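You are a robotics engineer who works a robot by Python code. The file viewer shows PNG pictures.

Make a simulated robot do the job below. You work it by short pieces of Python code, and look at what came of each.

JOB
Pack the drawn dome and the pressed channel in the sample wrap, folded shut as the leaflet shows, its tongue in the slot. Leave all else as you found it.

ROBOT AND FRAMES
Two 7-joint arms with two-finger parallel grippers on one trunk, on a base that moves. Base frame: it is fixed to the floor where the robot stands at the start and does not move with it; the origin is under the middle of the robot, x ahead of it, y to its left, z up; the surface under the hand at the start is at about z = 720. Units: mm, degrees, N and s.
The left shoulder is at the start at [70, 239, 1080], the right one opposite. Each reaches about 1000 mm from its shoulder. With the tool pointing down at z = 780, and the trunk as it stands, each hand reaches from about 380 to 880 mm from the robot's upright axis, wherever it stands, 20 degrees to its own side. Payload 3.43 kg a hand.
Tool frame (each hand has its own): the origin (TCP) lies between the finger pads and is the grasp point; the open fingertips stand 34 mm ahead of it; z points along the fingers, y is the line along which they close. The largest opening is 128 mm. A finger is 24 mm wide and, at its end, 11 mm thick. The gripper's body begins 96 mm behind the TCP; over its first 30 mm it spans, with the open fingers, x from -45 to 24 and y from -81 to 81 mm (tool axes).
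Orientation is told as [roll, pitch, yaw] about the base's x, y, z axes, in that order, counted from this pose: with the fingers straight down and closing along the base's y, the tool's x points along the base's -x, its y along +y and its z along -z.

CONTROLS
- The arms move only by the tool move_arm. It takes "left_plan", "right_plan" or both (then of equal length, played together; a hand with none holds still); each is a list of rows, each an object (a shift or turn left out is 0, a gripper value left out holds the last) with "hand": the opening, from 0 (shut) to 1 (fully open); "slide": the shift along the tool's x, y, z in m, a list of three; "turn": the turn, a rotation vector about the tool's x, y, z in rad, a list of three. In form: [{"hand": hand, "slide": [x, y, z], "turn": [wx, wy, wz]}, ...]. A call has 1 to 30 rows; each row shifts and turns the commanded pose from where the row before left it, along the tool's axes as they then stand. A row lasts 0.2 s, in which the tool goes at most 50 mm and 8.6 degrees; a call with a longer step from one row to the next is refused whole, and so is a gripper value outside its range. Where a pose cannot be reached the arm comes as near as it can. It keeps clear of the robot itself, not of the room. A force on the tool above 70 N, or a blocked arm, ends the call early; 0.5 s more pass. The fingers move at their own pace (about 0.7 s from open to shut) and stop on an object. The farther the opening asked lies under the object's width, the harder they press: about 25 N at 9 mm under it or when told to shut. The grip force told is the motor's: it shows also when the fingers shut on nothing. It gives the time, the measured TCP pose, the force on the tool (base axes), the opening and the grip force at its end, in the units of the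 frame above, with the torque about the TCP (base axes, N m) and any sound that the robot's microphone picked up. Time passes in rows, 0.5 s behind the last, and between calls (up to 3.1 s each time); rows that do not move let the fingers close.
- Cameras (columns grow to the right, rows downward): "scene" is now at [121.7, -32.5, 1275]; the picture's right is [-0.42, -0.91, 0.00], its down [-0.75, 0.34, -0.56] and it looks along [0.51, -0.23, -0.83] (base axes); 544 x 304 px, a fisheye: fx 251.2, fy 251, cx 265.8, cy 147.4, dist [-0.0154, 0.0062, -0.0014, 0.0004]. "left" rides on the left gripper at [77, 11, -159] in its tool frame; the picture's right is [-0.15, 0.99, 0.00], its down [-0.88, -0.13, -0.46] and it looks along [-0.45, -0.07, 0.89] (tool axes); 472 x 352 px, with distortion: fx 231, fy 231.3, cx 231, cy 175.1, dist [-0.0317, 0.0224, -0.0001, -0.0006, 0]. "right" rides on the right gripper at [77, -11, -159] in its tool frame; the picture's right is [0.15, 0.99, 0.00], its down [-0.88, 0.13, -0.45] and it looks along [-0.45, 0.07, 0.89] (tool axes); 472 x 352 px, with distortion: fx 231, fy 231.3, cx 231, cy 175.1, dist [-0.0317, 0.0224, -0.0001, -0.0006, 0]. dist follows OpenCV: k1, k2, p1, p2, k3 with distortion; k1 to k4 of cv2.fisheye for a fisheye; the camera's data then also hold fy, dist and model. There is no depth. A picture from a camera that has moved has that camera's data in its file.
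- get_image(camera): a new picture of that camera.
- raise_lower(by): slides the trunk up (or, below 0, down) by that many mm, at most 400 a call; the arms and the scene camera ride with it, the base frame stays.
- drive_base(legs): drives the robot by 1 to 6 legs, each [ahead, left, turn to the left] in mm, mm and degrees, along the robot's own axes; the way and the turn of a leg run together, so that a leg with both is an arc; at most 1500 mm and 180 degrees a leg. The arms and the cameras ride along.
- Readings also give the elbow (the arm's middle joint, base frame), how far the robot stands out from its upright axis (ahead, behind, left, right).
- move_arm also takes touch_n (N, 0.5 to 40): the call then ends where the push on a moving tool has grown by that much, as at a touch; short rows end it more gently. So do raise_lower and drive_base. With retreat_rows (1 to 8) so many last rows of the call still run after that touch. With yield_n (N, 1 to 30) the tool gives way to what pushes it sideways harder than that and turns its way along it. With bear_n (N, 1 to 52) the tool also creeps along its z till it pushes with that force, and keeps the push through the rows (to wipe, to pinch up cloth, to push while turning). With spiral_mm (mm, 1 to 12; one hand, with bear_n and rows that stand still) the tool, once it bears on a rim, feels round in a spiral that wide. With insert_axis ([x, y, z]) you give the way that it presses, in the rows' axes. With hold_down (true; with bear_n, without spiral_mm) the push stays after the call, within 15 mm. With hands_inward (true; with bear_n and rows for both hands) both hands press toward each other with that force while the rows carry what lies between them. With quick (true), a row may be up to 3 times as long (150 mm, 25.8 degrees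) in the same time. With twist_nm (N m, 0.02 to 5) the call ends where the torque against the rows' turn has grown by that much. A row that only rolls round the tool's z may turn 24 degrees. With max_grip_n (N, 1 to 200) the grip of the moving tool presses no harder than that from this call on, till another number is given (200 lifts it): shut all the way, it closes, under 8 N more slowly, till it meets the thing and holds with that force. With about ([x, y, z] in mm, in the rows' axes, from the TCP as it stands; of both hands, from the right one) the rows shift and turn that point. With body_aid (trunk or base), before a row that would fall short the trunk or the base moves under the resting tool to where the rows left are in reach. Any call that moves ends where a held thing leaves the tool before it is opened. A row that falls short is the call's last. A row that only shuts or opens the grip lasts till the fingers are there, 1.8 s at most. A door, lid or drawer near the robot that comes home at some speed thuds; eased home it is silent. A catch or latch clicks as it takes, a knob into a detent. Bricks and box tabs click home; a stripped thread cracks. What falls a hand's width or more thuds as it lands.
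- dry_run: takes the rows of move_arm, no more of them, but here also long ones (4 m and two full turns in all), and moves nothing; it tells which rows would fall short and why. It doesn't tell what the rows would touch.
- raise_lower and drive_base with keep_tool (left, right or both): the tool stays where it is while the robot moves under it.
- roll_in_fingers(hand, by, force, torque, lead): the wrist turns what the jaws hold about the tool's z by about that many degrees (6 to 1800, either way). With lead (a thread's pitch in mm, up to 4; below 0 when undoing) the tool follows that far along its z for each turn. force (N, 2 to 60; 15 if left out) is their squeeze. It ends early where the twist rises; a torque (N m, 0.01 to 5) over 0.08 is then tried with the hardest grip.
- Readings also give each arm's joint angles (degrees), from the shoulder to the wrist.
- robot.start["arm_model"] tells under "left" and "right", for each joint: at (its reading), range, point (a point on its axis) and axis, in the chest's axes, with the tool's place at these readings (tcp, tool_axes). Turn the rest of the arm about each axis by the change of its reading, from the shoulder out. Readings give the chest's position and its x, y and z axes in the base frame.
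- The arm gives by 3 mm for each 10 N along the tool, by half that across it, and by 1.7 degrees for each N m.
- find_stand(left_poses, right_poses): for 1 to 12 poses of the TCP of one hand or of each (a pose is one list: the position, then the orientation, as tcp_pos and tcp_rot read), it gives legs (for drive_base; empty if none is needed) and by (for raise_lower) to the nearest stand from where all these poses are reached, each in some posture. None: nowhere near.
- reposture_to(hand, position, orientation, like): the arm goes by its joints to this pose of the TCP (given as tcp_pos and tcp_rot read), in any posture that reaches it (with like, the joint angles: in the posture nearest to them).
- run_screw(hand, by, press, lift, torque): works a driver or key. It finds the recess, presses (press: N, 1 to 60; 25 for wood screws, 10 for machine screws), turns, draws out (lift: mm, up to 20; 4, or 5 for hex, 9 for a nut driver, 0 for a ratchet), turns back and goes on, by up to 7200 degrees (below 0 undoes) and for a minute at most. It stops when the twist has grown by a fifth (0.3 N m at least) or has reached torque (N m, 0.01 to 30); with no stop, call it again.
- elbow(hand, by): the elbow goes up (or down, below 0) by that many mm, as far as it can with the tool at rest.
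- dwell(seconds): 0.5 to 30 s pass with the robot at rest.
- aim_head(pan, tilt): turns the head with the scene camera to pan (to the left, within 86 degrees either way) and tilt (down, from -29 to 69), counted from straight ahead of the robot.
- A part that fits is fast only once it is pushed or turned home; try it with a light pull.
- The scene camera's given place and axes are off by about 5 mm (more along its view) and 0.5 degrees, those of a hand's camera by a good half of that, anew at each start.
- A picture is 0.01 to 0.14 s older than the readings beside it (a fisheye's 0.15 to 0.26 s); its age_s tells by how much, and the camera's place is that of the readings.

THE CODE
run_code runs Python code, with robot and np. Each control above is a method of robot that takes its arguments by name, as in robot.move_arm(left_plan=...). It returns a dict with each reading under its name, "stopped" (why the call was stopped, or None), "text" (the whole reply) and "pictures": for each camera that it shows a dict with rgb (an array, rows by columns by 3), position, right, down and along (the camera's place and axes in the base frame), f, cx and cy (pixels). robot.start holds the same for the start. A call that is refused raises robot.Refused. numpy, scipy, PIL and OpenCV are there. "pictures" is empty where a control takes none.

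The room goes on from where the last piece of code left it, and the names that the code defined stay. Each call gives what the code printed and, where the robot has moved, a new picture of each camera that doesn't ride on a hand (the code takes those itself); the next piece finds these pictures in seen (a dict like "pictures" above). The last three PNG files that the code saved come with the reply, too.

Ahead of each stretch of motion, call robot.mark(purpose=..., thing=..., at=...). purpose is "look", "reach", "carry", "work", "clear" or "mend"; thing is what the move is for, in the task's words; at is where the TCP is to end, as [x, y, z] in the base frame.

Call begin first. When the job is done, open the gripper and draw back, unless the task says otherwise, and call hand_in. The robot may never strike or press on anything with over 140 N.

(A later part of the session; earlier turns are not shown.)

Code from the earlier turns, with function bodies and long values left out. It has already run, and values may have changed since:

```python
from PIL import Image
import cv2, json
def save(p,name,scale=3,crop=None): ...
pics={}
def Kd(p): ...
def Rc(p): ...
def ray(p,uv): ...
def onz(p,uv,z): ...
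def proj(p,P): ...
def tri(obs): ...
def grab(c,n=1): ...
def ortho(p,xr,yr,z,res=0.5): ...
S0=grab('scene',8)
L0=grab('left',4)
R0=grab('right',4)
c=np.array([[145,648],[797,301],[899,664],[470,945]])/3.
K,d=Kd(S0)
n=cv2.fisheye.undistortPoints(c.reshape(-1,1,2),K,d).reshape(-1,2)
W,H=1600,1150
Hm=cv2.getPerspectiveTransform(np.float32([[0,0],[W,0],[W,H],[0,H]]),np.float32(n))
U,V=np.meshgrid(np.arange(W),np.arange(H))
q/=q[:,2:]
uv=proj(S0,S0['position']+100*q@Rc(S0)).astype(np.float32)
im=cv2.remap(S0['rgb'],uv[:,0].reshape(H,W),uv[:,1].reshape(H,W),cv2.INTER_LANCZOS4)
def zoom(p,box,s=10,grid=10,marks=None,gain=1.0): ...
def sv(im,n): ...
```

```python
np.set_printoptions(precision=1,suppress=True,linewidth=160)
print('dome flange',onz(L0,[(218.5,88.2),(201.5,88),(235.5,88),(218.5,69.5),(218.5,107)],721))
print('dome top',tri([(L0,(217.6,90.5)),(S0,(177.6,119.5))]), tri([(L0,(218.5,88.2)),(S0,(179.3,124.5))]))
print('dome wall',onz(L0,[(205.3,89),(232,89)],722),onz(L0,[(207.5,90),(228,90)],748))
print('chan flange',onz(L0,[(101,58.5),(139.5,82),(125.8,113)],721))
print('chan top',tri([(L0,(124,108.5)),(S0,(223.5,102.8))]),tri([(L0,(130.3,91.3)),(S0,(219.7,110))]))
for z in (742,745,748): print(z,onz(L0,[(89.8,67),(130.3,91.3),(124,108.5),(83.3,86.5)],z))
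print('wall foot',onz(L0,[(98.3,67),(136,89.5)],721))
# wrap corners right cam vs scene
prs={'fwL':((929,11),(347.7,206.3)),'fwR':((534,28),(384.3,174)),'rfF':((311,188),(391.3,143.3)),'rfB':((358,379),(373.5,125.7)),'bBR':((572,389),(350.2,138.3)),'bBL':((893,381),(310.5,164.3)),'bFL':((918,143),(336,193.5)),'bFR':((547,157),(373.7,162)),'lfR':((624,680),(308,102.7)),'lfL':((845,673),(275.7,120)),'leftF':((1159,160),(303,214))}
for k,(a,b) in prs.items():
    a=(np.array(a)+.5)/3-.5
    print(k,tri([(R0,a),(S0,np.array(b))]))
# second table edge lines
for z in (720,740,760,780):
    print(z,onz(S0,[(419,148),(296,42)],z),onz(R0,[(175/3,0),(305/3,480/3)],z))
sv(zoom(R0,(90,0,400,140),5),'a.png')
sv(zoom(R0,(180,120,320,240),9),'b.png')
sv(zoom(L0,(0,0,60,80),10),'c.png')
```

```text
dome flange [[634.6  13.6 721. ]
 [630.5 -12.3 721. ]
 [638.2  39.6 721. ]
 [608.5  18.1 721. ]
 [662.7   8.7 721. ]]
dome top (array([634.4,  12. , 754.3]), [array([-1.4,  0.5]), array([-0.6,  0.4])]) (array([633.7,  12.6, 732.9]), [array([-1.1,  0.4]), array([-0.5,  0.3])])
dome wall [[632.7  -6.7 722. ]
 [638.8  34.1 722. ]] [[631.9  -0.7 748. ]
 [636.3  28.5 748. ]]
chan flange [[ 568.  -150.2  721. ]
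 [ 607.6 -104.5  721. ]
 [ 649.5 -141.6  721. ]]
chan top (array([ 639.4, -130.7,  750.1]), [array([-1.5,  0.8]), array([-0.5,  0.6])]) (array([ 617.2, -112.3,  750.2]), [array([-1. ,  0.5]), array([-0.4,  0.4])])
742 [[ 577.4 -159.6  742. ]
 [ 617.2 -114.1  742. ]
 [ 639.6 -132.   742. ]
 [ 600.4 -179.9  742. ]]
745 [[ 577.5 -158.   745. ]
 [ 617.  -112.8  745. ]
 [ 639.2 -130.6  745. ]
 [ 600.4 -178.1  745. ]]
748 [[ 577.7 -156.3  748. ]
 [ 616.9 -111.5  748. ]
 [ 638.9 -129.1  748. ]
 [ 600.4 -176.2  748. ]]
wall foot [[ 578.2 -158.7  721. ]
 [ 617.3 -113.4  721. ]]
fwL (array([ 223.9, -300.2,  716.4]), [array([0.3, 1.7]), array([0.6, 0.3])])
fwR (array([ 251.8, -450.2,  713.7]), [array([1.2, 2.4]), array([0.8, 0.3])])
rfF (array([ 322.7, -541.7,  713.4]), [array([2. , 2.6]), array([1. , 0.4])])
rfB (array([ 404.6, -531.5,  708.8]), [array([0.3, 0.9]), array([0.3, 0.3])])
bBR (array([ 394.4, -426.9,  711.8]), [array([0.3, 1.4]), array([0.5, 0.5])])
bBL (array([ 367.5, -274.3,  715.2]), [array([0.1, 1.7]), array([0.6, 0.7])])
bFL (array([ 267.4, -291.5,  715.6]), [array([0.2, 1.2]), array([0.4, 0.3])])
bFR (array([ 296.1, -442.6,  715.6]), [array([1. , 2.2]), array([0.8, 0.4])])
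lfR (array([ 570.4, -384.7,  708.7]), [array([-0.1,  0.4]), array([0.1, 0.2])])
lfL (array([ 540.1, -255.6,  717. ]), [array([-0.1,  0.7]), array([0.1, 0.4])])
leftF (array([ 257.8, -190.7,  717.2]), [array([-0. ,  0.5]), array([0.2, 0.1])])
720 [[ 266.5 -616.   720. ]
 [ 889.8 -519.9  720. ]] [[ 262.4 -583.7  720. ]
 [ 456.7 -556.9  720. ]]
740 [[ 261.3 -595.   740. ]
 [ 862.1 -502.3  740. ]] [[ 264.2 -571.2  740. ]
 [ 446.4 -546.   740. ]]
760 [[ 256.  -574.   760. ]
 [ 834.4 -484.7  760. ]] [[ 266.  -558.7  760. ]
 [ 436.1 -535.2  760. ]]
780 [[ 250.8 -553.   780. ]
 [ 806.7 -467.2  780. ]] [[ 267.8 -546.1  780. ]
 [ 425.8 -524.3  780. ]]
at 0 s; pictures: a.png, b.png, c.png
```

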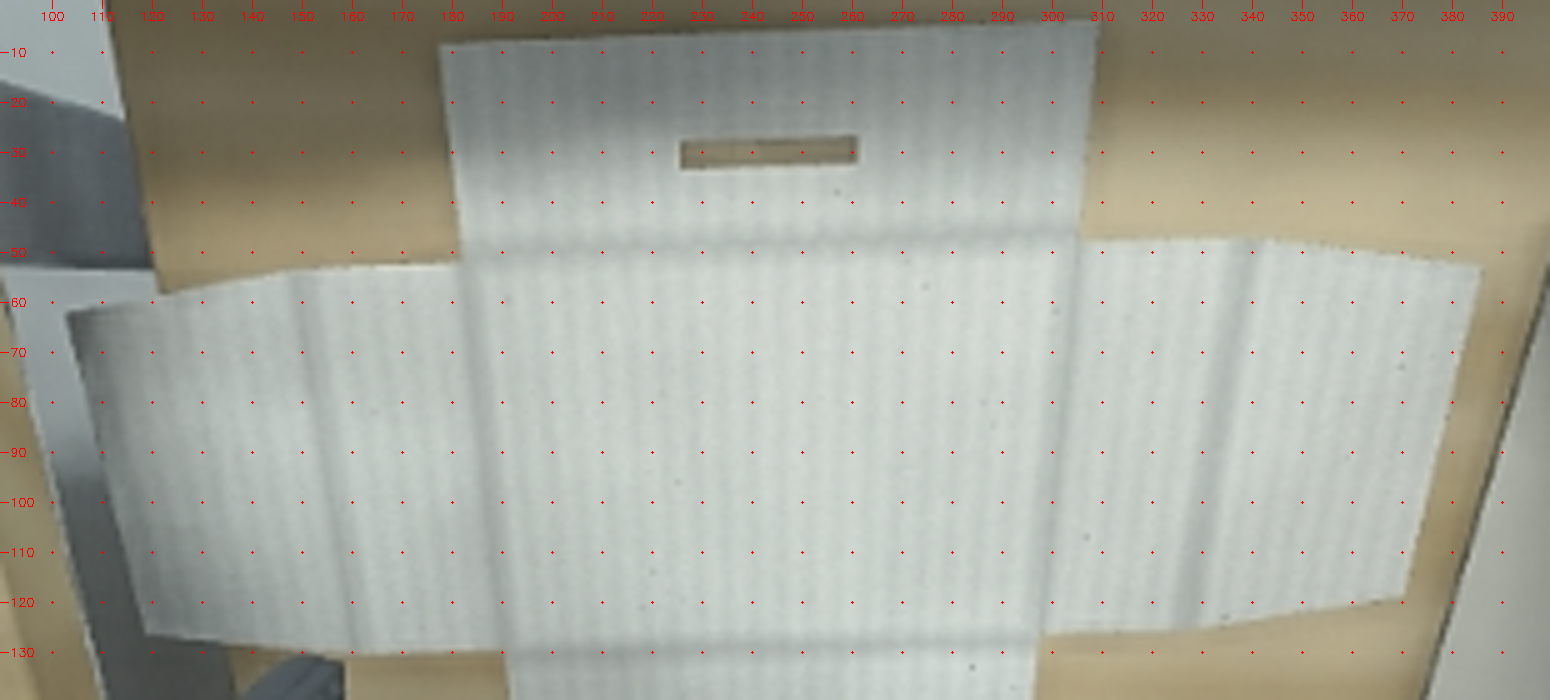

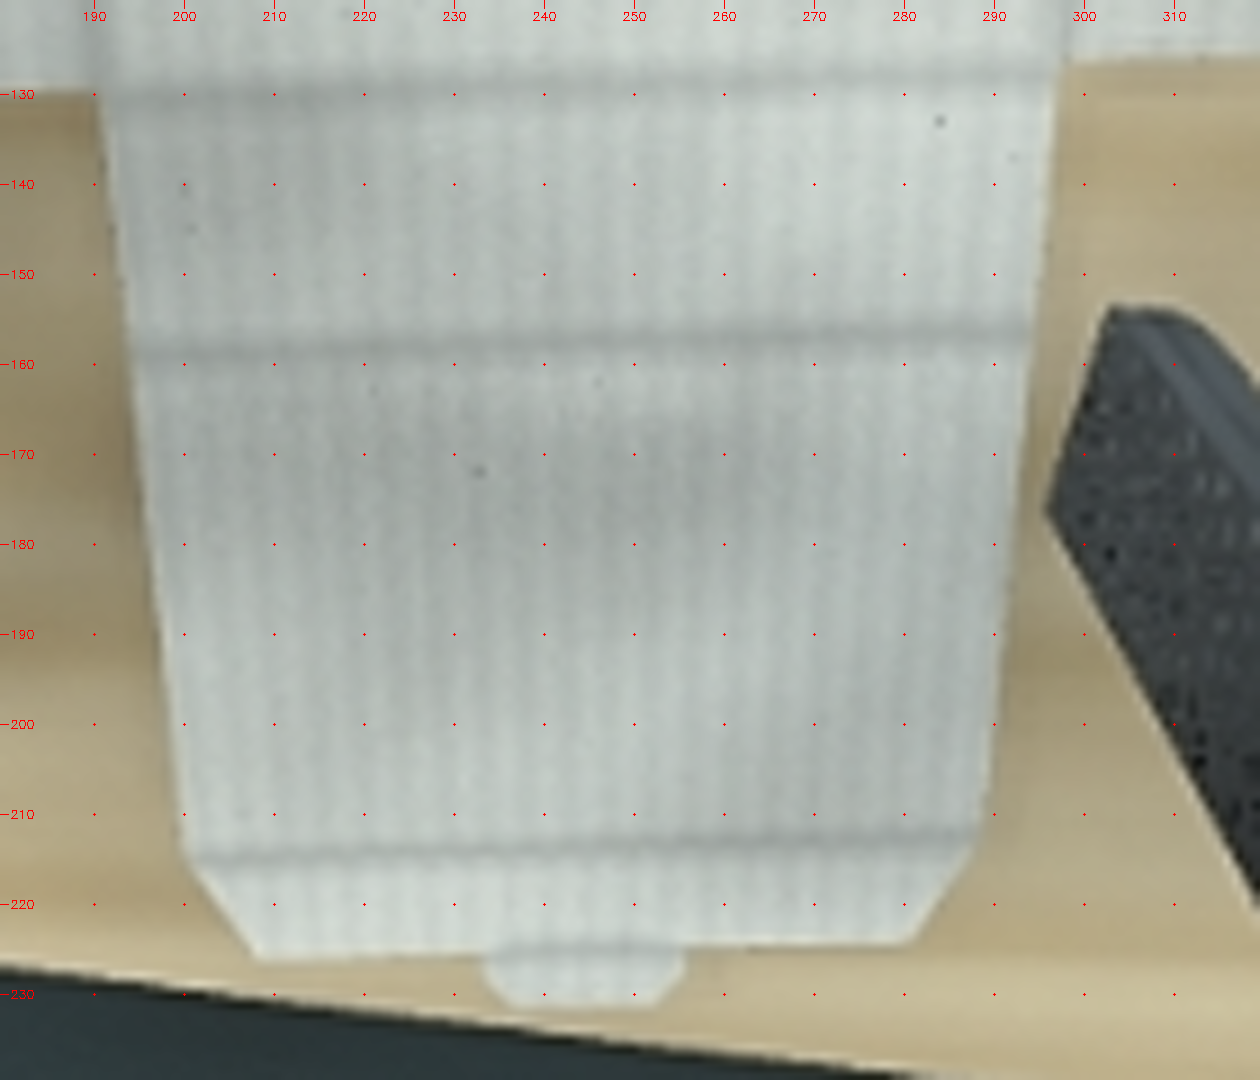

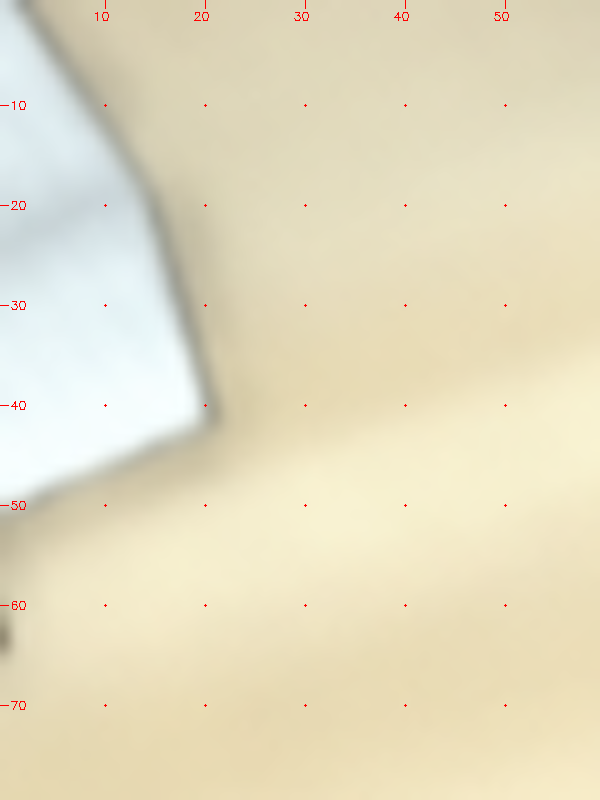

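```python
from scipy.spatial.transform import Rotation as Rot, Slerp
from scipy.interpolate import PchipInterpolator
from scipy.ndimage import map_coordinates, gaussian_filter1d
RZ0=np.diag([-1.,1,-1])
def rpy(r,p,y): return Rot.from_euler('xyz',[r,p,y],degrees=True).as_matrix()@RZ0
def torpy(R): return Rot.from_matrix(R@RZ0).as_euler('xyz',degrees=True)
def rv(ax,deg): ax=np.array(ax,float); return Rot.from_rotvec(ax/np.linalg.norm(ax)*np.radians(deg)).as_matrix()
ST=dict(robot.start)
def upd(r):
    for k,v in r.items():
        if k!='pictures': ST[k]=v
    return r
def pose(h): return np.array(ST[h+'_tcp_pos'],float), rpy(*ST[h+'_tcp_rot'])
def rows_from(start,seq):
    p,R=start[:2]; out=[]
    for w in seq:
        row={'slide':[float(a) for a in R.T@(np.array(w[0])-p)/1000],'turn':[float(a) for a in Rot.from_matrix(R.T@w[1]).as_rotvec()]}
        if len(w)>2 and w[2] is not None: row['hand']=float(np.clip(w[2]/128,0,1))
        out.append(row); p,R=np.array(w[0],float),w[1]
    return out
def path(start,wps,v=35,w=6.5,n=None,blend=0.06,ease=True):
    # smooth path through way points (pos,R,opening mm or None); v mm and w deg per row at most
    P=np.array([start[0]]+[x[0] for x in wps],float); Q=Rot.from_matrix([start[1]]+[x[1] for x in wps])
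    d=np.array([max(np.linalg.norm(P[i+1]-P[i])/v,np.degrees((Q[i].inv()*Q[i+1]).magnitude())/w,1e-3) for i in range(len(wps))])
    s=np.r_[0,np.cumsum(d)]; L=s[-1]; t=np.linspace(0,L,601)
    Pd=np.array([np.interp(t,s,P[:,k]) for k in range(3)]).T
    q=Slerp(s,Q)(np.clip(t,0,L)).as_quat()
    for i in range(1,len(q)):
        if q[i]@q[i-1]<0: q[i]*=-1
    X=np.c_[Pd,q]
    if blend:
        E=np.r_[2*X[0]-X[:0:-1],X,2*X[-1]-X[-2::-1]]; X=gaussian_filter1d(E,blend*600,axis=0)[600:1201]; X[0]=np.r_[Pd[0],q[0]]; X[-1]=np.r_[Pd[-1],q[-1]]
    if n is None: n=int(np.ceil(L+(2 if ease else 0)))
    sp=np.ones(n)
    if ease and n>=4: sp[[0,-1]]=.33; sp[[1,-2]]=.7
    tt=np.cumsum(sp)/sp.sum()*L; out=[]
    for a in tt:
        x=np.array([np.interp(a,t,X[:,k]) for k in range(7)]); i=min(np.searchsorted(s,a-1e-9)-1,len(wps)-1)
        out.append((x[:3],Rot.from_quat(x[3:]).as_matrix(),wps[max(i,0)][2] if len(wps[max(i,0)])>2 else None))
    return out
def show(r=None):
    print('t',ST['time'],'stopped:',ST['stopped'],'| chest',ST['chest position'],'base',ST['robot x, y, heading'])
    for h in ('left','right'):
        print(h,ST[h+'_tcp_pos'],ST[h+'_tcp_rot'],'F',ST[h+'_force'],'T',ST[h+'_wrist_torque'],'w',ST[h+'_grip_width'],'g',ST[h+'_grasp_force'],'\n    q',ST[h+'_joint angles'],'elbow',ST[h+'_elbow'])
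    if r is not None:
        ex=[l for l in r['text'].split('\n') if not any(l.startswith(k) for k in ('left_','right_','time','trunk travel','robot x','stands out','chest','head pan'))]
        print('   ',ex)
def mk(left=None,right=None):
    a={}
    if left is not None: a['left_plan']=rows_from(pose('left'),left)
    if right is not None: a['right_plan']=rows_from(pose('right'),right)
    if len(a)==2:
        n=max(map(len,a.values()))
        for k in a: a[k]+=[{'slide':[0,0,0]}]*(n-len(a[k]))
    return a
def go(left=None,right=None,quiet=False,**kw):
    r=upd(robot.move_arm(**mk(left,right),**kw))
    if not quiet: show(r)
    return r
def dry(left=None,right=None):
    r=robot.dry_run(**mk(left,right)); print(r['text']); return r
# wrap measurements
pts={'fwL':(309.3,3.5),'fwR':(177.3,8.5),'bFL':(305.7,47.3),'bFR':(181.5,52.2),'bBL':(297.3,126.3),'bBR':(190.3,129.5),'rfF':(102.8,62.2),'rfB':(118.8,126.3),'lfF':(386,53),'lfB':(370.5,118.6),
 'h3R':(199.8,215),'h3L':(288.6,212.2),'flR':(208,226.4),'flL':(281,224.2),'tR':(233,225.4),'tL':(255.8,224.8),'teR':(236.5,231.8),'teL':(252.5,231.3),'s1':(225.5,27.7),'s2':(261.3,26.4),'s3':(261.2,32.2),'s4':(225.7,33.6),'h2R':(193.7,159),'h2L':(294.3,156.2),
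 'cR':(186.5,90),'cL':(300.3,90),'c2R':(155,90),'c2L':(332.7,90),'cF':(243,48.8),'cB':(243,128.8)}
for k,a in pts.items(): pts[k]=onz(R0,[a],722.5)[0]
ax=(pts['h3R']+pts['h3L']-pts['fwL']-pts['fwR']); psi=np.degrees(np.arctan2(ax[1],ax[0])); C=(pts['bFL']+pts['bFR']+pts['bBL']+pts['bBR'])/4
print(psi,C)
for k,a in pts.items(): print(k,((a-C)@rv([0,0,1],psi))[:2],end='; ')
print()
dry(left=path(pose('left'),[([634.6,13.6,850],rpy(0,0,10),70),([634.6,13.6,760],rpy(0,0,10),70)]))
dry(right=path(pose('right'),[([560,-300,885],rpy(0,0,25),60),([608.5,-145.5,850],rpy(0,0,48.8),60),([608.5,-145.5,760],rpy(0,0,48.8),60)]))
```

```text
10.015700276303802 [ 328.3 -360.3  722.5]
fwL [-92.8  75. ]; fwR [-92.4 -75.1]; bFL [-49.2  76. ]; bFR [-48.1 -75.8]; bBL [48.5 75.2]; bBR [ 48.8 -75.4]; rfF [ -40.3 -175.5]; rfB [  41.  -175.5]; lfF [-40.5 175.9]; lfB [ 40.2 176.5]; h3R [197.1 -75.4]; h3L [195.9  75.4]; flR [222.1 -63.3]; flL [221.2  64.3]; tR [221.2 -19.5]; tL [221.1  20.3]; teR [235.7 -13.6]; teL [235.5  14.8]; s1 [-72.1 -20.9]; s2 [-72.2  21.2]; s3 [-66.4  21.3]; s4 [-66.1 -20.9]; h2R [ 93.9 -75.1]; h2L [93.8 75.2]; cR [ -4.  -74.7]; cL [ 0.1 74.4]; c2R [  -5.4 -116. ]; c2L [  1.2 117.2]; cF [-49.5  -0.4]; cB [50.  -1.1]; 
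every row is in reach
every row is in reach
at 0 s; pictures: scene
```

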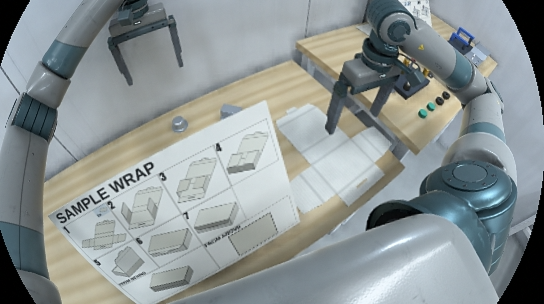

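```python
r=robot.dry_run(**mk(left=path(pose('left'),[([634.6,13.6,850],rpy(0,0,10),70),([634.6,13.6,760],rpy(0,0,10),70)])))
print({k:v for k,v in r.items() if k!='pictures'})
print(onz(S0,[(48,215.7),(265.5,99.5)],977), onz(S0,[(299.5,221)],722))
print(onz(R0,[(1090/3,543/3),(1215/3,133/3)],722))
AM=robot.start['arm_model']
def fk(h,q,chest=None,axes=None):
    m=AM[h]; R=np.eye(3); t=np.zeros(3); pts=[]
    for i in range(7):
        p=np.array(m['point'][i]); pts.append(R@p+t)
        Ri=rv(m['axis'][i],q[i]-m['at'][i]); t=R@(p-Ri@p)+t; R=R@Ri
    pts.append(R@np.array(m['tcp'])+t); T=R@np.array(m['tool_axes']).T
    c=np.array(ST['chest position'] if chest is None else chest); A=np.array(ST['chest axes'] if axes is None else axes).T
    return np.array(pts)@A.T+c, A@T
for h in ('left','right'): print(fk(h,ST[h+'_joint angles'])[0])
from scipy.optimize import least_squares
def ik(h,p,R,q0,chest=None,axes=None,ez=None,wq=0.02):
    lo,hi=np.array(AM[h]['range']).T; q0=np.clip(np.array(q0,float),lo+.01,hi-.01)
    def f(q):
        P,T=fk(h,q,chest,axes)
        e=np.r_[P[-1]-p,np.degrees(Rot.from_matrix(T@R.T).as_rotvec())*4,wq*(q-q0)]
        return e if ez is None else np.r_[e,0.1*(P[3][2]-ez)]
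    s=least_squares(f,q0,bounds=(lo,hi)); P,T=fk(h,s.x,chest,axes)
    return s.x,P,np.linalg.norm(s.fun[:6])
for dz in (0,100,150,200):
  for ez in (None,800,1200):
    q,P,e=ik('left',[634.6,13.6,760],rpy(0,0,10),ST['left_joint angles'],chest=[3.6,-2.2,1079+dz],ez=ez)
    print(dz,ez,q,P[3],round(e,1))
for dz in (0,150):
  for ez in (None,800,1200):
    q,P,e=ik('right',[608.5,-145.5,760],rpy(0,0,48.8),ST['right_joint angles'],chest=[3.6,-2.2,1079+dz],ez=ez)
    print('R',dz,ez,q,P[3],round(e,1))
```

```text
{'stopped': None, 'text': 'every row is in reach', 'every row is in reach': ''}
[[ 330.3  261.8  977. ]
 [ 393.7 -156.1  977. ]] [[ 245.4 -173.8  722. ]]
[[ 432.7 -149.2  722. ]
 [ 245.8 -175.2  722. ]]
[[  69.5  162.8 1079.5]
 [  69.5  239.  1079.5]
 [ 195.   261.1 1063.5]
 [ 495.   284.6 1041.3]
 [ 570.2  210.4 1080.2]
 [ 667.2   27.9 1178.5]
 [ 667.2   27.9 1123.5]
 [ 667.4   27.8  942.5]]
[[  69.5 -163.8 1079.6]
 [  69.5 -239.9 1079.6]
 [ 100.4 -361.2 1050.5]
 [ 203.1 -638.8  992.7]
 [ 273.9 -562.9 1036. ]
 [ 363.2 -370.  1120.8]
 [ 363.3 -370.1 1065.8]
 [ 363.7 -370.4  884.8]]
0 None [  66.8   11.8  -66.4   84.3   64.8 -104.7   74.4] [465.8 297.6 923.9] 0.0
0 800 [  58.1    6.9  -51.5   84.5   51.1 -115.    67.4] [444.1 264.7 870.4] 1.1
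0 1200 [ 109.1    2.9 -136.4   84.3  120.6  -50.4   71.9] [ 482.6  238.5 1197.6] 0.0
100 None [ 60.4  11.4 -70.5  78.7  59.  -95.8  70.7] [445.5 293.4 978.7] 0.0
100 800 [  41.8   -3.2  -33.3   79.    21.4 -115.    47.3] [374.1 197.2 879.2] 1.2
100 1200 [  95.4    4.5 -131.4   78.7  106.2  -51.6   76.5] [ 498.7  248.2 1198.1] 0.0
150 None [ 57.6  10.5 -72.3  74.3  56.5 -90.8  68.5] [ 435.3  286.5 1009.1] 0.0
150 800 [  34.7  -12.2  -18.6   74.7    1.  -111.    32.5] [332.1 138.  904.5] 1.1
150 1200 [  88.6    4.6 -129.1   74.3  100.8  -52.1   76.5] [ 497.9  247.7 1198.2] 0.0
200 None [ 55.    9.1 -74.   68.5  54.6 -85.5  65.9] [ 425.4  275.4 1041.3] 0.0
200 800 [  33.   -11.9  -18.7   69.1    0.7 -103.7   32.2] [322.8 140.6 946.4] 1.5
200 1200 [  81.7    4.1 -126.6   68.5   96.2  -52.5   75. ] [ 491.4  243.8 1198.2] 0.0
R 0 None [  62.7   28.2  -62.2   98.4 -112.5  106.3 -167.7] [ 424.2 -416.7  913.6] 0.0
R 0 800 [  55.4   23.8  -50.2   98.7 -120.7  115.  -172. ] [ 412.1 -390.1  868.2] 1.4
R 0 1200 [ 110.    21.2 -135.3   98.4  -72.9   51.6 -165.2] [ 460.5 -373.2 1197.4] 0.0
R 150 None [  55.8   27.7  -72.6   89.  -119.9   89.4 -172. ] [ 400.6 -411.4 1016. ] 0.0
R 150 800 [  52.6   26.8  -67.9   90.  -123.6   92.5 -172. ] [ 391.3 -406.3  998.5] 5.7
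R 150 1200 [  88.3   22.7 -126.    89.   -91.3   53.3 -161.6] [ 474.  -381.  1197.9] 0.0
at 0 s; pictures: scene
```

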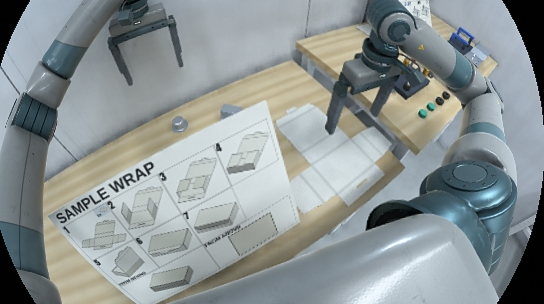

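```python
robot.mark(purpose='reach',thing='drawn dome',at=[634.6,13.6,760])
r=upd(robot.elbow(hand='left',by=190)); show(r)
if ST['left_elbow'][2]>1180:
    go(left=path(pose('left'),[([634.6,13.6,860],rpy(0,0,10),66),([634.6,13.6,810],rpy(0,0,10),66)],v=25))
L1=grab('left',2); sv(zoom(L1,(120,40,340,200),5),'a.png')
```

```text
t 2.2 stopped: None | chest [3.7, -0.4, 1080.1] base [0.4, -0.6, -0.2]
left [670.4, 26.2, 939.5] [0.0, 0.0, 0.0] F [-0.1, 0.3, -0.2] T [0.0, -0.02, -0.01] w 127.7 g 0.0 
    q [112.6, 11.5, -113.1, 77.1, 116.1, -78.4, 58.4] elbow [468.3, 295.5, 1235.9]
right [368.2, -372.4, 882.7] [0.2, 0.1, 0.0] F [-0.1, 0.4, 0.0] T [-0.02, 0.02, -0.01] w 128.3 g 0.1 
    q [46.3, 70.7, -29.4, 141.7, -83.8, 111.8, -115.1] elbow [201.1, -638.0, 994.5]
    []
t 4.8 stopped: None | chest [4.4, -1.9, 1079.2] base [0.4, -0.6, -0.2]
left [633.5, 16.4, 811.7] [0.0, 0.1, 9.9] F [0.3, 0.2, -0.7] T [0.01, -0.01, -0.01] w 65.5 g 0.0 
    q [105.8, 11.0, -119.4, 86.6, 108.6, -65.5, 77.5] elbow [484.1, 291.0, 1176.3]
right [367.8, -372.7, 882.6] [0.2, 0.1, 0.0] F [-0.2, -0.9, 0.4] T [0.01, 0.01, -0.02] w 128.3 g 0.0 
    q [46.6, 70.6, -29.3, 141.7, -83.5, 111.9, -115.0] elbow [205.1, -640.0, 992.8]
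    ["left joints allow a turn about the tool's z of: [250.0, -110.0]"]
at 5 s; pictures: scene, a.png
```

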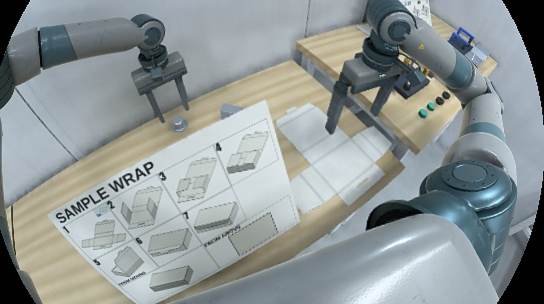

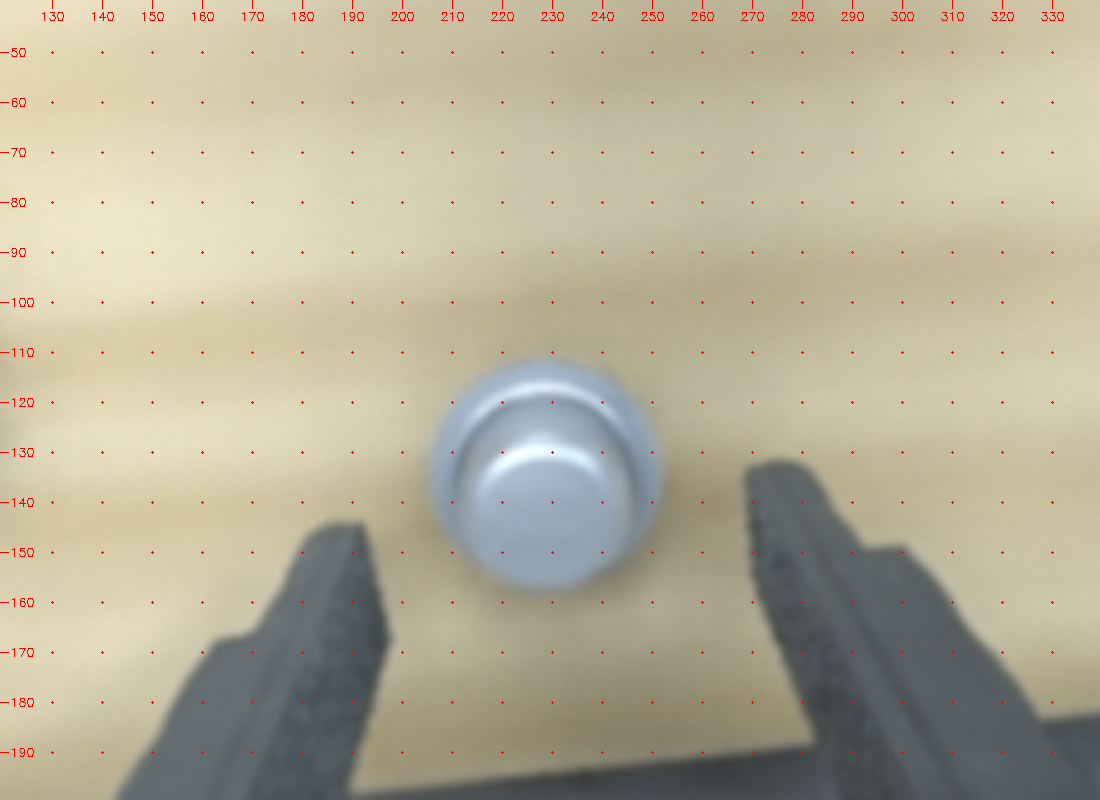

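```python
def grab(c,n=1):
    ims=[]
    for i in range(n):
        r=robot.get_image(camera=c); p=r['pictures'][c]; ims.append(p['rgb'].astype(float))
    upd(r)
    p=dict(p); p['rgb']=np.clip(np.mean(ims,0),0,255).astype(np.uint8); p['st']=dict(ST); return p
r=robot.get_image(camera='left'); print(r['text'])
L1=grab('left',2)
print(tri([(L0,(218.5,88.2)),(L1,(228.6,134.3))]))
print(onz(L1,[(205,135),(252.3,135),(228.6,110.6)],721))
print(tri([(L0,(217.6,90.5)),(L1,(228.8,143))]))
print(onz(L1,[(211.5,141),(246,141)],745))
p,R=pose('left'); w=ST['left_grip_width']/2
print(proj(L1,[p+R@[x,y,34] for y in (-w,w) for x in (12,-12)]))
```

```text
taken
(array([634.6,  13.8, 720.7]), [array([ 0.1, -0.1]), array([-0.2,  0.1])])
[[636.  -12.2 721. ]
 [634.4  40.5 721. ]
 [608.5  13.4 721. ]]
(array([634.3,  14.2, 751.2]), [array([ 0.3, -0.1]), array([-0.4,  0.1])])
[[634.7  -3.1 745. ]
 [633.6  32.1 745. ]]
[[191.6 144.4]
 [197.3 168.9]
 [266.1 134.2]
 [268.1 159.7]]
at 5 s; pictures: none, as the robot has not moved
```

```python
s=path(pose('left'),[([634.7,14,762],rpy(0,0,10),54)],v=15)
go(left=s+[s[-1]])
```

```text
t 7.1 stopped: None | chest [2.1, -1.4, 1077.9] base [0.4, -0.6, -0.2]
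left [634.7, 13.9, 762.0] [0.0, 0.2, 9.9] F [0.1, 0.4, 0.3] T [0.0, -0.02, 0.0] w 53.7 g 0.2 
    q [101.9, 9.6, -121.9, 85.2, 106.0, -61.8, 78.2] elbow [492.7, 287.7, 1148.4]
right [367.6, -372.4, 883.1] [0.2, 0.1, 0.0] F [-0.2, 0.5, 0.0] T [-0.01, 0.02, 0.0] w 128.3 g 0.1 
    q [46.4, 70.7, -29.4, 141.7, -83.7, 111.8, -115.0] elbow [201.4, -635.2, 992.3]
    ["left joints allow a turn about the tool's z of: [250.0, -100.0]"]
at 7 s; pictures: scene
```

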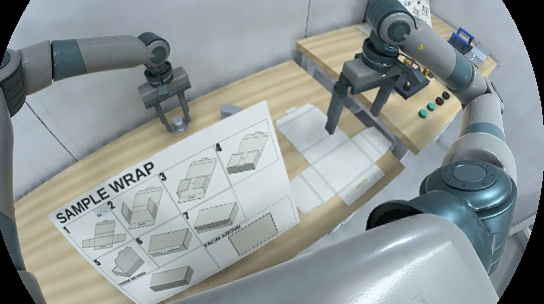

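```python
p,R=pose('left')
go(left=[(p,R,20)],max_grip_n=12)
if 30<ST['left_grip_width']<44:
    zdome=ST['left_tcp_pos'][2]
    robot.mark(purpose='reach',thing='pressed channel',at=[608.5,-145.5,762])
    l=path(pose('left'),[([634.7,14,860],rpy(0,0,10)),([570,130,1070],rpy(0,0,0))],n=16)
    rr=path(pose('right'),[([560,-300,885],rpy(0,0,25),56),([608.5,-145.5,850],rpy(0,0,48.8),56),([608.5,-145.5,812],rpy(0,0,48.8),56)],n=18)
    go(left=l,right=rr+[rr[-1]])
    R1=grab('right',2); sv(zoom(R1,(120,40,340,200),5),'a.png'); L2=grab('left'); save(L2,'b.png',2)
```

```text
t 8.7 stopped: None | chest [2.1, -1.4, 1077.9] base [0.4, -0.6, -0.2]
left [636.0, 12.6, 762.7] [0.2, 0.2, 10.0] F [1.2, 0.9, 0.2] T [0.01, 0.02, -0.01] w 35.0 g 11.6 
    q [101.8, 9.5, -121.9, 84.9, 106.1, -62.1, 78.1] elbow [492.5, 280.9, 1147.8]
right [367.6, -372.3, 883.1] [0.2, 0.1, 0.0] F [-0.9, 0.1, 0.0] T [0.03, 0.0, -0.02] w 128.3 g 0.1 
    q [46.4, 70.7, -29.4, 141.7, -83.7, 111.8, -115.0] elbow [201.4, -635.2, 992.3]
    ["left joints allow a turn about the tool's z of: [250.0, -100.0]"]
t 13.7 stopped: None | chest [4.2, 0.2, 1079.8] base [0.4, -0.6, -0.2]
left [567.8, 130.7, 1070.0] [-0.3, -0.3, 0.2] F [-1.2, -0.1, -0.1] T [-0.02, 0.03, 0.0] w 35.0 g 11.7 
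    q [128.5, 28.8, -110.1, 98.8, 122.5, -85.5, 62.9] elbow [381.5, 417.3, 1312.1]
right [607.0, -143.4, 811.5] [-0.3, 0.1, 48.9] F [0.1, -0.7, 0.3] T [-0.01, 0.01, 0.01] w 55.8 g 0.1 
    q [79.0, 32.0, -78.5, 100.9, -98.6, 97.3, -161.5] elbow [443.2, -438.1, 1016.1]
    ["left joints allow a turn about the tool's z of: [240.0, -130.0]", "right joints allow a turn about the tool's z of: [340.0, -10.0]"]
at 14 s; pictures: scene, a.png, b.png
```

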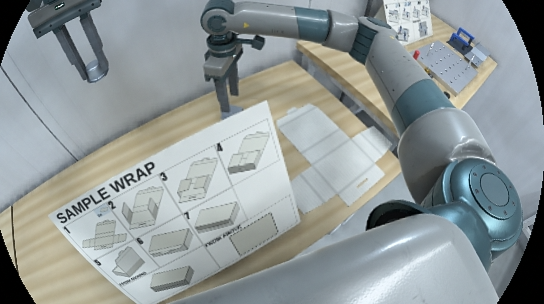

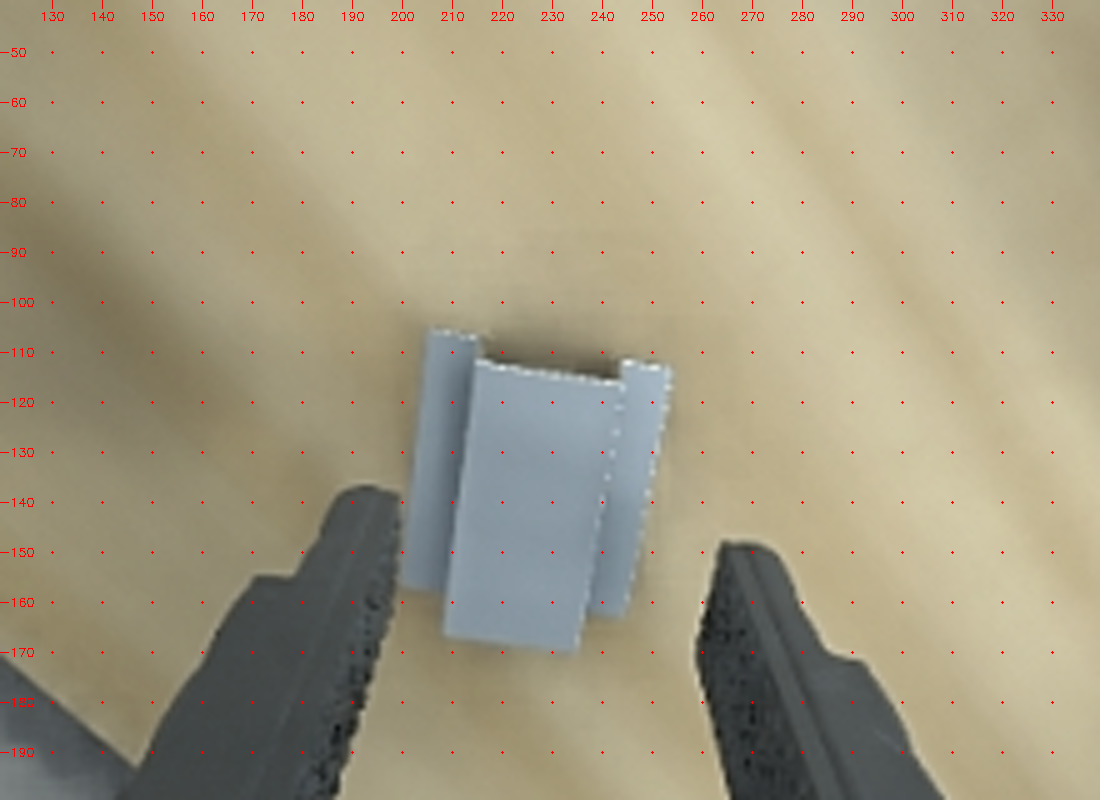

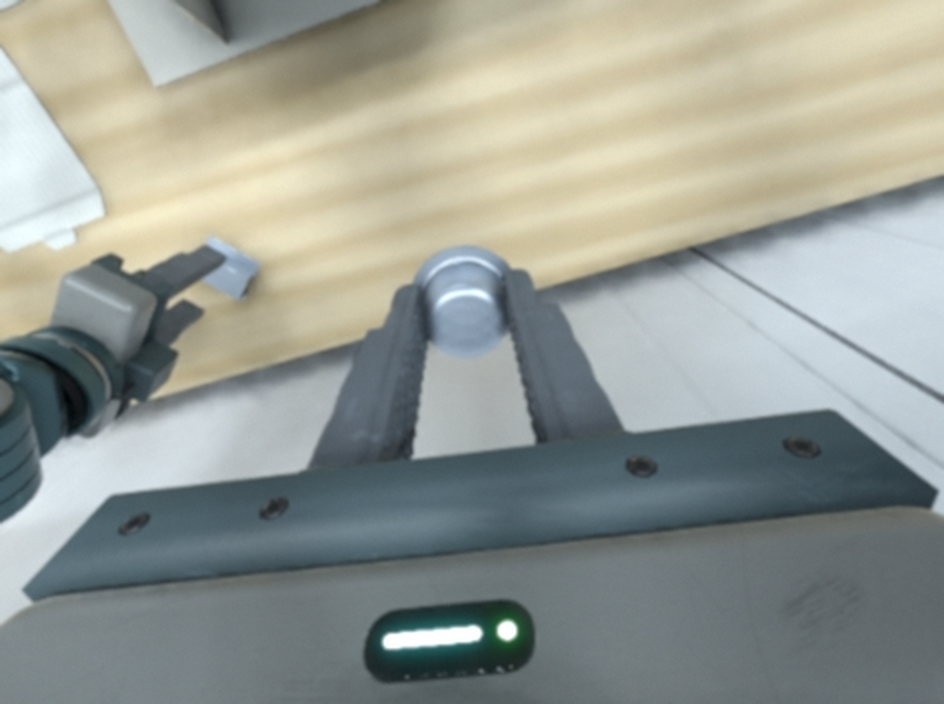

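```python
S1=grab('scene',4)
f=onz(R1,[(205.3,105.3),(253.8,113),(244.3,163.3),(200,157.3)],721); print(f,f.mean(0),np.linalg.norm(np.diff(np.r_[f,f[:1]],axis=0),axis=1))
for a,b in zip([(214.6,111.3),(244.5,116),(235,170.3),(208.2,166.7)],[(83.3,86.5),(89.8,67),(130.3,91.3),(124,108.5)]): print(tri([(R1,a),(L0,b)]))
t=onz(R1,[(214.6,111.3),(244.5,116),(235,170.3),(208.2,166.7)],744); print(t,t.mean(0))
d=t[2]+t[3]-t[0]-t[1]+f[2]+f[3]-f[0]-f[1]; print(np.degrees(np.arctan2(d[1],d[0])))
p,R=pose('right'); w=ST['right_grip_width']/2
print(proj(R1,[p+R@[x,y,34] for y in (-w,w) for x in (12,-12)]))
def onplane(pc,uv,o,n):
    v=ray(pc,uv); c=np.array(pc['position'],float); return c+v*(((o-c)@n)/(v@n))[:,None]
X=onplane(R1,[(264,147.7),(269,147.7),(273,149),(276,152),(280,161),(285.5,169.5),(292,172),(308,199),(199.3,138.3),(193,136.3),(188,138),(185,141),(179,154.5),(170.5,154.5),(142,199)],p+R@[12,0,0],R[:,0])
print((X-p)@R)
sv(zoom(S1,(270,20,470,220),6),'a.png')
```

```text
[[ 612.5 -187.4  721. ]
 [ 573.6 -152.9  721. ]
 [ 612.7 -108.2  721. ]
 [ 652.2 -142.7  721. ]] [ 612.8 -147.8  721. ] [52.  59.3 52.4 59.8]
(array([ 602.2, -179.6,  743.4]), [array([ 1.8, -0.7]), array([0.2, 1.3])])
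(array([ 579.7, -159.8,  742.4]), [array([ 2.2, -1. ]), array([0.4, 1.8])])
(array([ 619.4, -114.7,  741.9]), [array([ 1.9, -0.8]), array([0.1, 1.6])])
(array([ 642. , -133.6,  740.5]), [array([ 2. , -0.8]), array([-0. ,  1.6])])
[[ 603.9 -180.   744. ]
 [ 581.9 -160.5  744. ]
 [ 621.1 -115.9  744. ]
 [ 643.2 -135.2  744. ]] [ 612.5 -147.9  744. ]
48.68562222395238
[[202.4 138.5]
 [200.  163.6]
 [265.4 147.3]
 [259.9 171.5]]
[[ 12.   26.5  32.5]
 [ 12.   31.3  34.4]
 [ 12.   34.6  32.5]
 [ 12.   36.1  25.8]
 [ 12.   35.8   6.6]
 [ 12.   37.   -8.4]
 [ 12.   41.2 -11.2]
 [ 12.   42.3 -46.2]
 [ 12.  -30.5  33.5]
 [ 12.  -36.4  36.5]
 [ 12.  -39.7  30.3]
 [ 12.  -40.8  21.9]
 [ 12.  -39.9  -7.1]
 [ 12.  -45.5  -9. ]
 [ 12.  -45.9 -65.8]]
at 14 s; pictures: a.png
```

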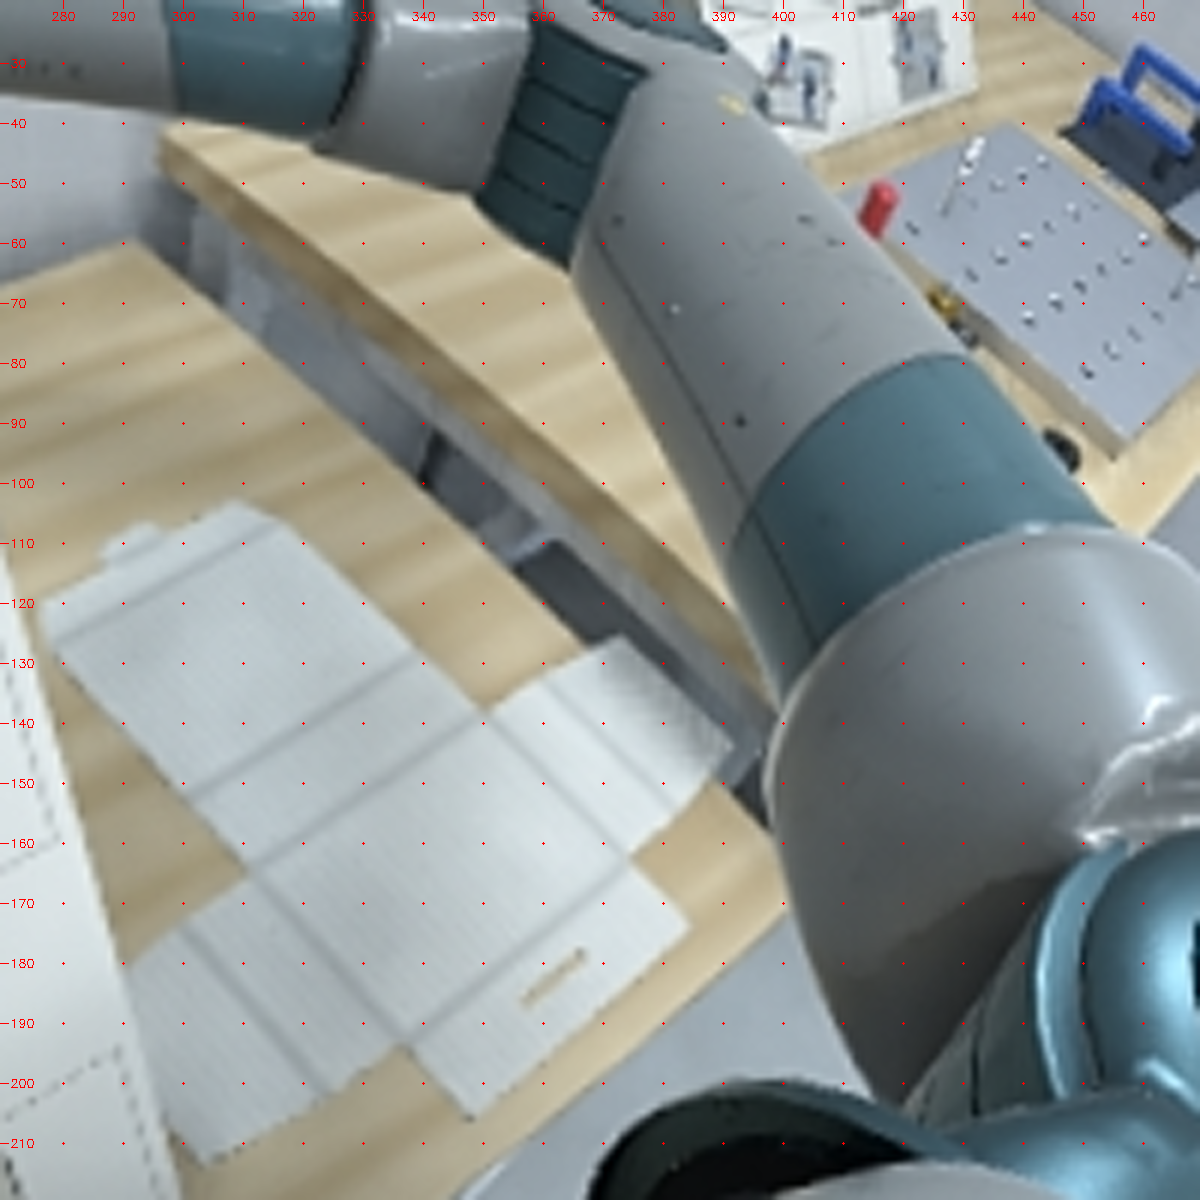

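```python
COR={'right':(-2.2,0.0),'left':(1.2,-1.0),'scene':(0,0)}
def grab(c,n=1):
    ims=[]
    for i in range(n):
        p=robot.get_image(camera=c)['pictures'][c]; ims.append(p['rgb'].astype(float))
    p=dict(p); p['rgb']=np.clip(np.mean(ims,0),0,255).astype(np.uint8); p['st']=dict(ST); p['cx']+=COR[c][0]; p['cy']+=COR[c][1]; return p
s=path(pose('right'),[([610.5,-146.6,763],rpy(0,0,48.7),44)],v=15)
go(right=s+[s[-1]])
p,R=pose('right')
go(right=[(p,R,15)],max_grip_n=12)
zch=ST['right_tcp_pos'][2]
R2=grab('right',2); sv(zoom(R2,(120,40,340,200),5),'a.png')
```

```text
t 15.2 stopped: None | chest [4.2, 0.2, 1079.8] base [0.4, -0.6, -0.2]
left [567.8, 130.8, 1069.9] [-0.3, -0.3, 0.2] F [0.2, -0.7, 0.0] T [-0.01, 0.02, 0.02] w 35.0 g 11.6 
    q [128.5, 28.8, -110.1, 98.8, 122.5, -85.5, 62.9] elbow [381.5, 417.3, 1312.1]
right [612.2, -146.2, 765.7] [-0.2, 0.2, 48.9] F [0.1, 0.9, 0.1] T [0.0, -0.02, 0.0] w 43.8 g 0.1 
    q [75.4, 32.0, -80.5, 99.1, -102.3, 93.7, -163.2] elbow [439.0, -441.0, 986.3]
    ["right joints allow a turn about the tool's z of: [340.0, -10.0]"]
t 16.5 stopped: None | chest [4.1, 0.1, 1079.8] base [0.4, -0.6, -0.2]
left [567.7, 130.7, 1070.0] [-0.3, -0.3, 0.2] F [-0.1, -0.4, 0.5] T [-0.02, 0.0, -0.01] w 35.0 g 12.5 
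    q [128.5, 28.8, -110.1, 98.8, 122.5, -85.5, 62.9] elbow [381.5, 417.3, 1312.1]
right [610.5, -145.9, 764.9] [0.0, -0.1, 48.8] F [-0.2, -0.2, 0.5] T [0.01, -0.03, -0.02] w 29.7 g 12.0 
    q [75.3, 32.1, -80.4, 99.2, -102.2, 93.5, -163.2] elbow [437.9, -441.8, 990.6]
    ["right joints allow a turn about the tool's z of: [340.0, -10.0]"]
at 17 s; pictures: scene, a.png
```

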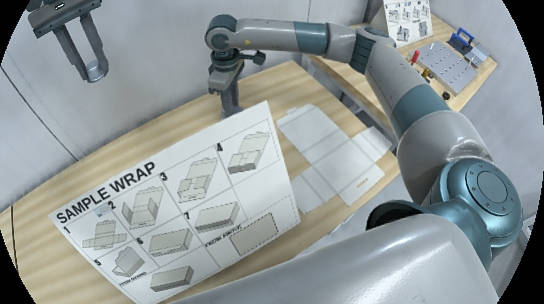

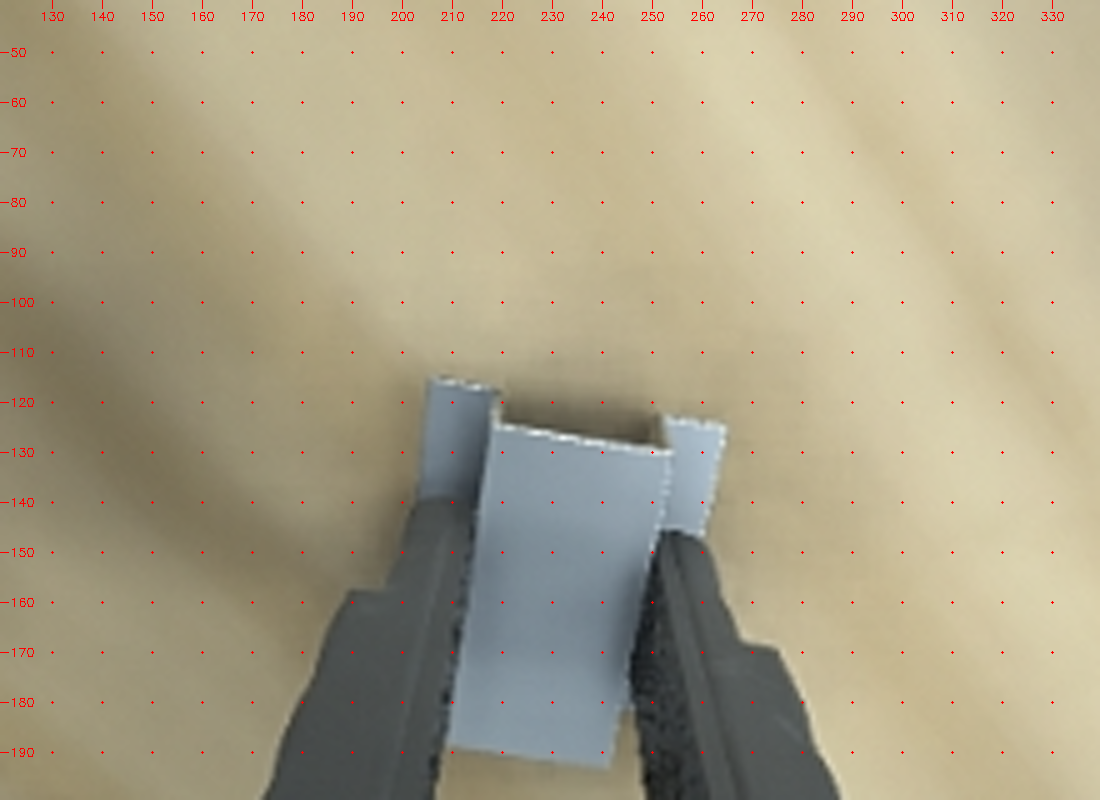

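```python
CMD={h:pose(h) for h in ('left','right')}
def go(left=None,right=None,quiet=False,start=None,**kw):
    a=mk(left,right)
    if start:
        for h,st in start.items():
            rr=rows_from(st,{'left':left,'right':right}[h]); a[h+'_plan'][:len(rr)]=rr
    r=upd(robot.move_arm(**a,**kw))
    for k,rows in a.items():
        h=k[:-5]; p,R=CMD[h]
        for row in rows:
            p=p+R@np.array(row.get('slide',[0,0,0]))*1000; R=R@Rot.from_rotvec(row.get('turn',[0,0,0])).as_matrix()
        CMD[h]=(p,R) if not r['stopped'] and 'bear_n' not in kw else pose(h)
        if not quiet: print(h,'meas-summed cmd',pose(h)[0]-CMD[h][0],np.degrees(Rot.from_matrix(pose(h)[1]@CMD[h][1].T).as_rotvec()))
    if not quiet: show(r)
    return r
WC=np.array([327.9,-357.5,720.]); PSI=10.0
def Wp(u,v,z): return WC+rv([0,0,1],PSI)@np.array([u,v,z],float)
def toW(P): return (np.array(P)-WC)@rv([0,0,1],PSI)
tg=Wp(8,-42,zch-720+2.5)
robot.mark(purpose='carry',thing='pressed channel',at=list(map(float,tg)))
s=path(pose('right'),[([606,-155,825],rpy(0,0,47)),([520,-330,835],rpy(0,0,25)),(tg+[0,0,55],rpy(0,0,PSI)),(tg+[0,0,35],rpy(0,0,PSI))],blend=0.04)
r=dry(right=s)
if 'every row' in r['text']:
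    go(right=s+[s[-1]])
    R3=grab('right',3); sv(zoom(R3,(0,0,472,260),3,grid=20),'a.png'); sv(ortho(R3,(230,500),(-600,-160),722.5,0.3),'b.png')
```

```text
every row is in reach
right meas-summed cmd [-1.  -0.5 -0.4] [0.3 0.2 0.2]
t 20.7 stopped: None | chest [1.9, -1.4, 1078.9] base [0.4, -0.6, -0.2]
left [568.1, 129.7, 1070.0] [-0.2, -0.3, 0.2] F [-1.2, -0.4, 0.0] T [0.03, 0.0, 0.01] w 35.0 g 11.8 
    q [128.4, 28.8, -110.1, 98.5, 122.5, -85.6, 62.7] elbow [381.3, 419.7, 1310.4]
right [342.1, -398.0, 802.0] [0.3, 0.2, 10.2] F [-0.6, 0.2, -0.1] T [-0.02, -0.01, 0.04] w 29.7 g 12.2 
    q [65.8, 85.5, -73.5, 143.2, -97.0, 86.8, -132.5] elbow [131.2, -662.3, 1060.9]
    ["right joints allow a turn about the tool's z of: [300.0, -40.0]"]
at 21 s; pictures: scene, a.png, b.png
```

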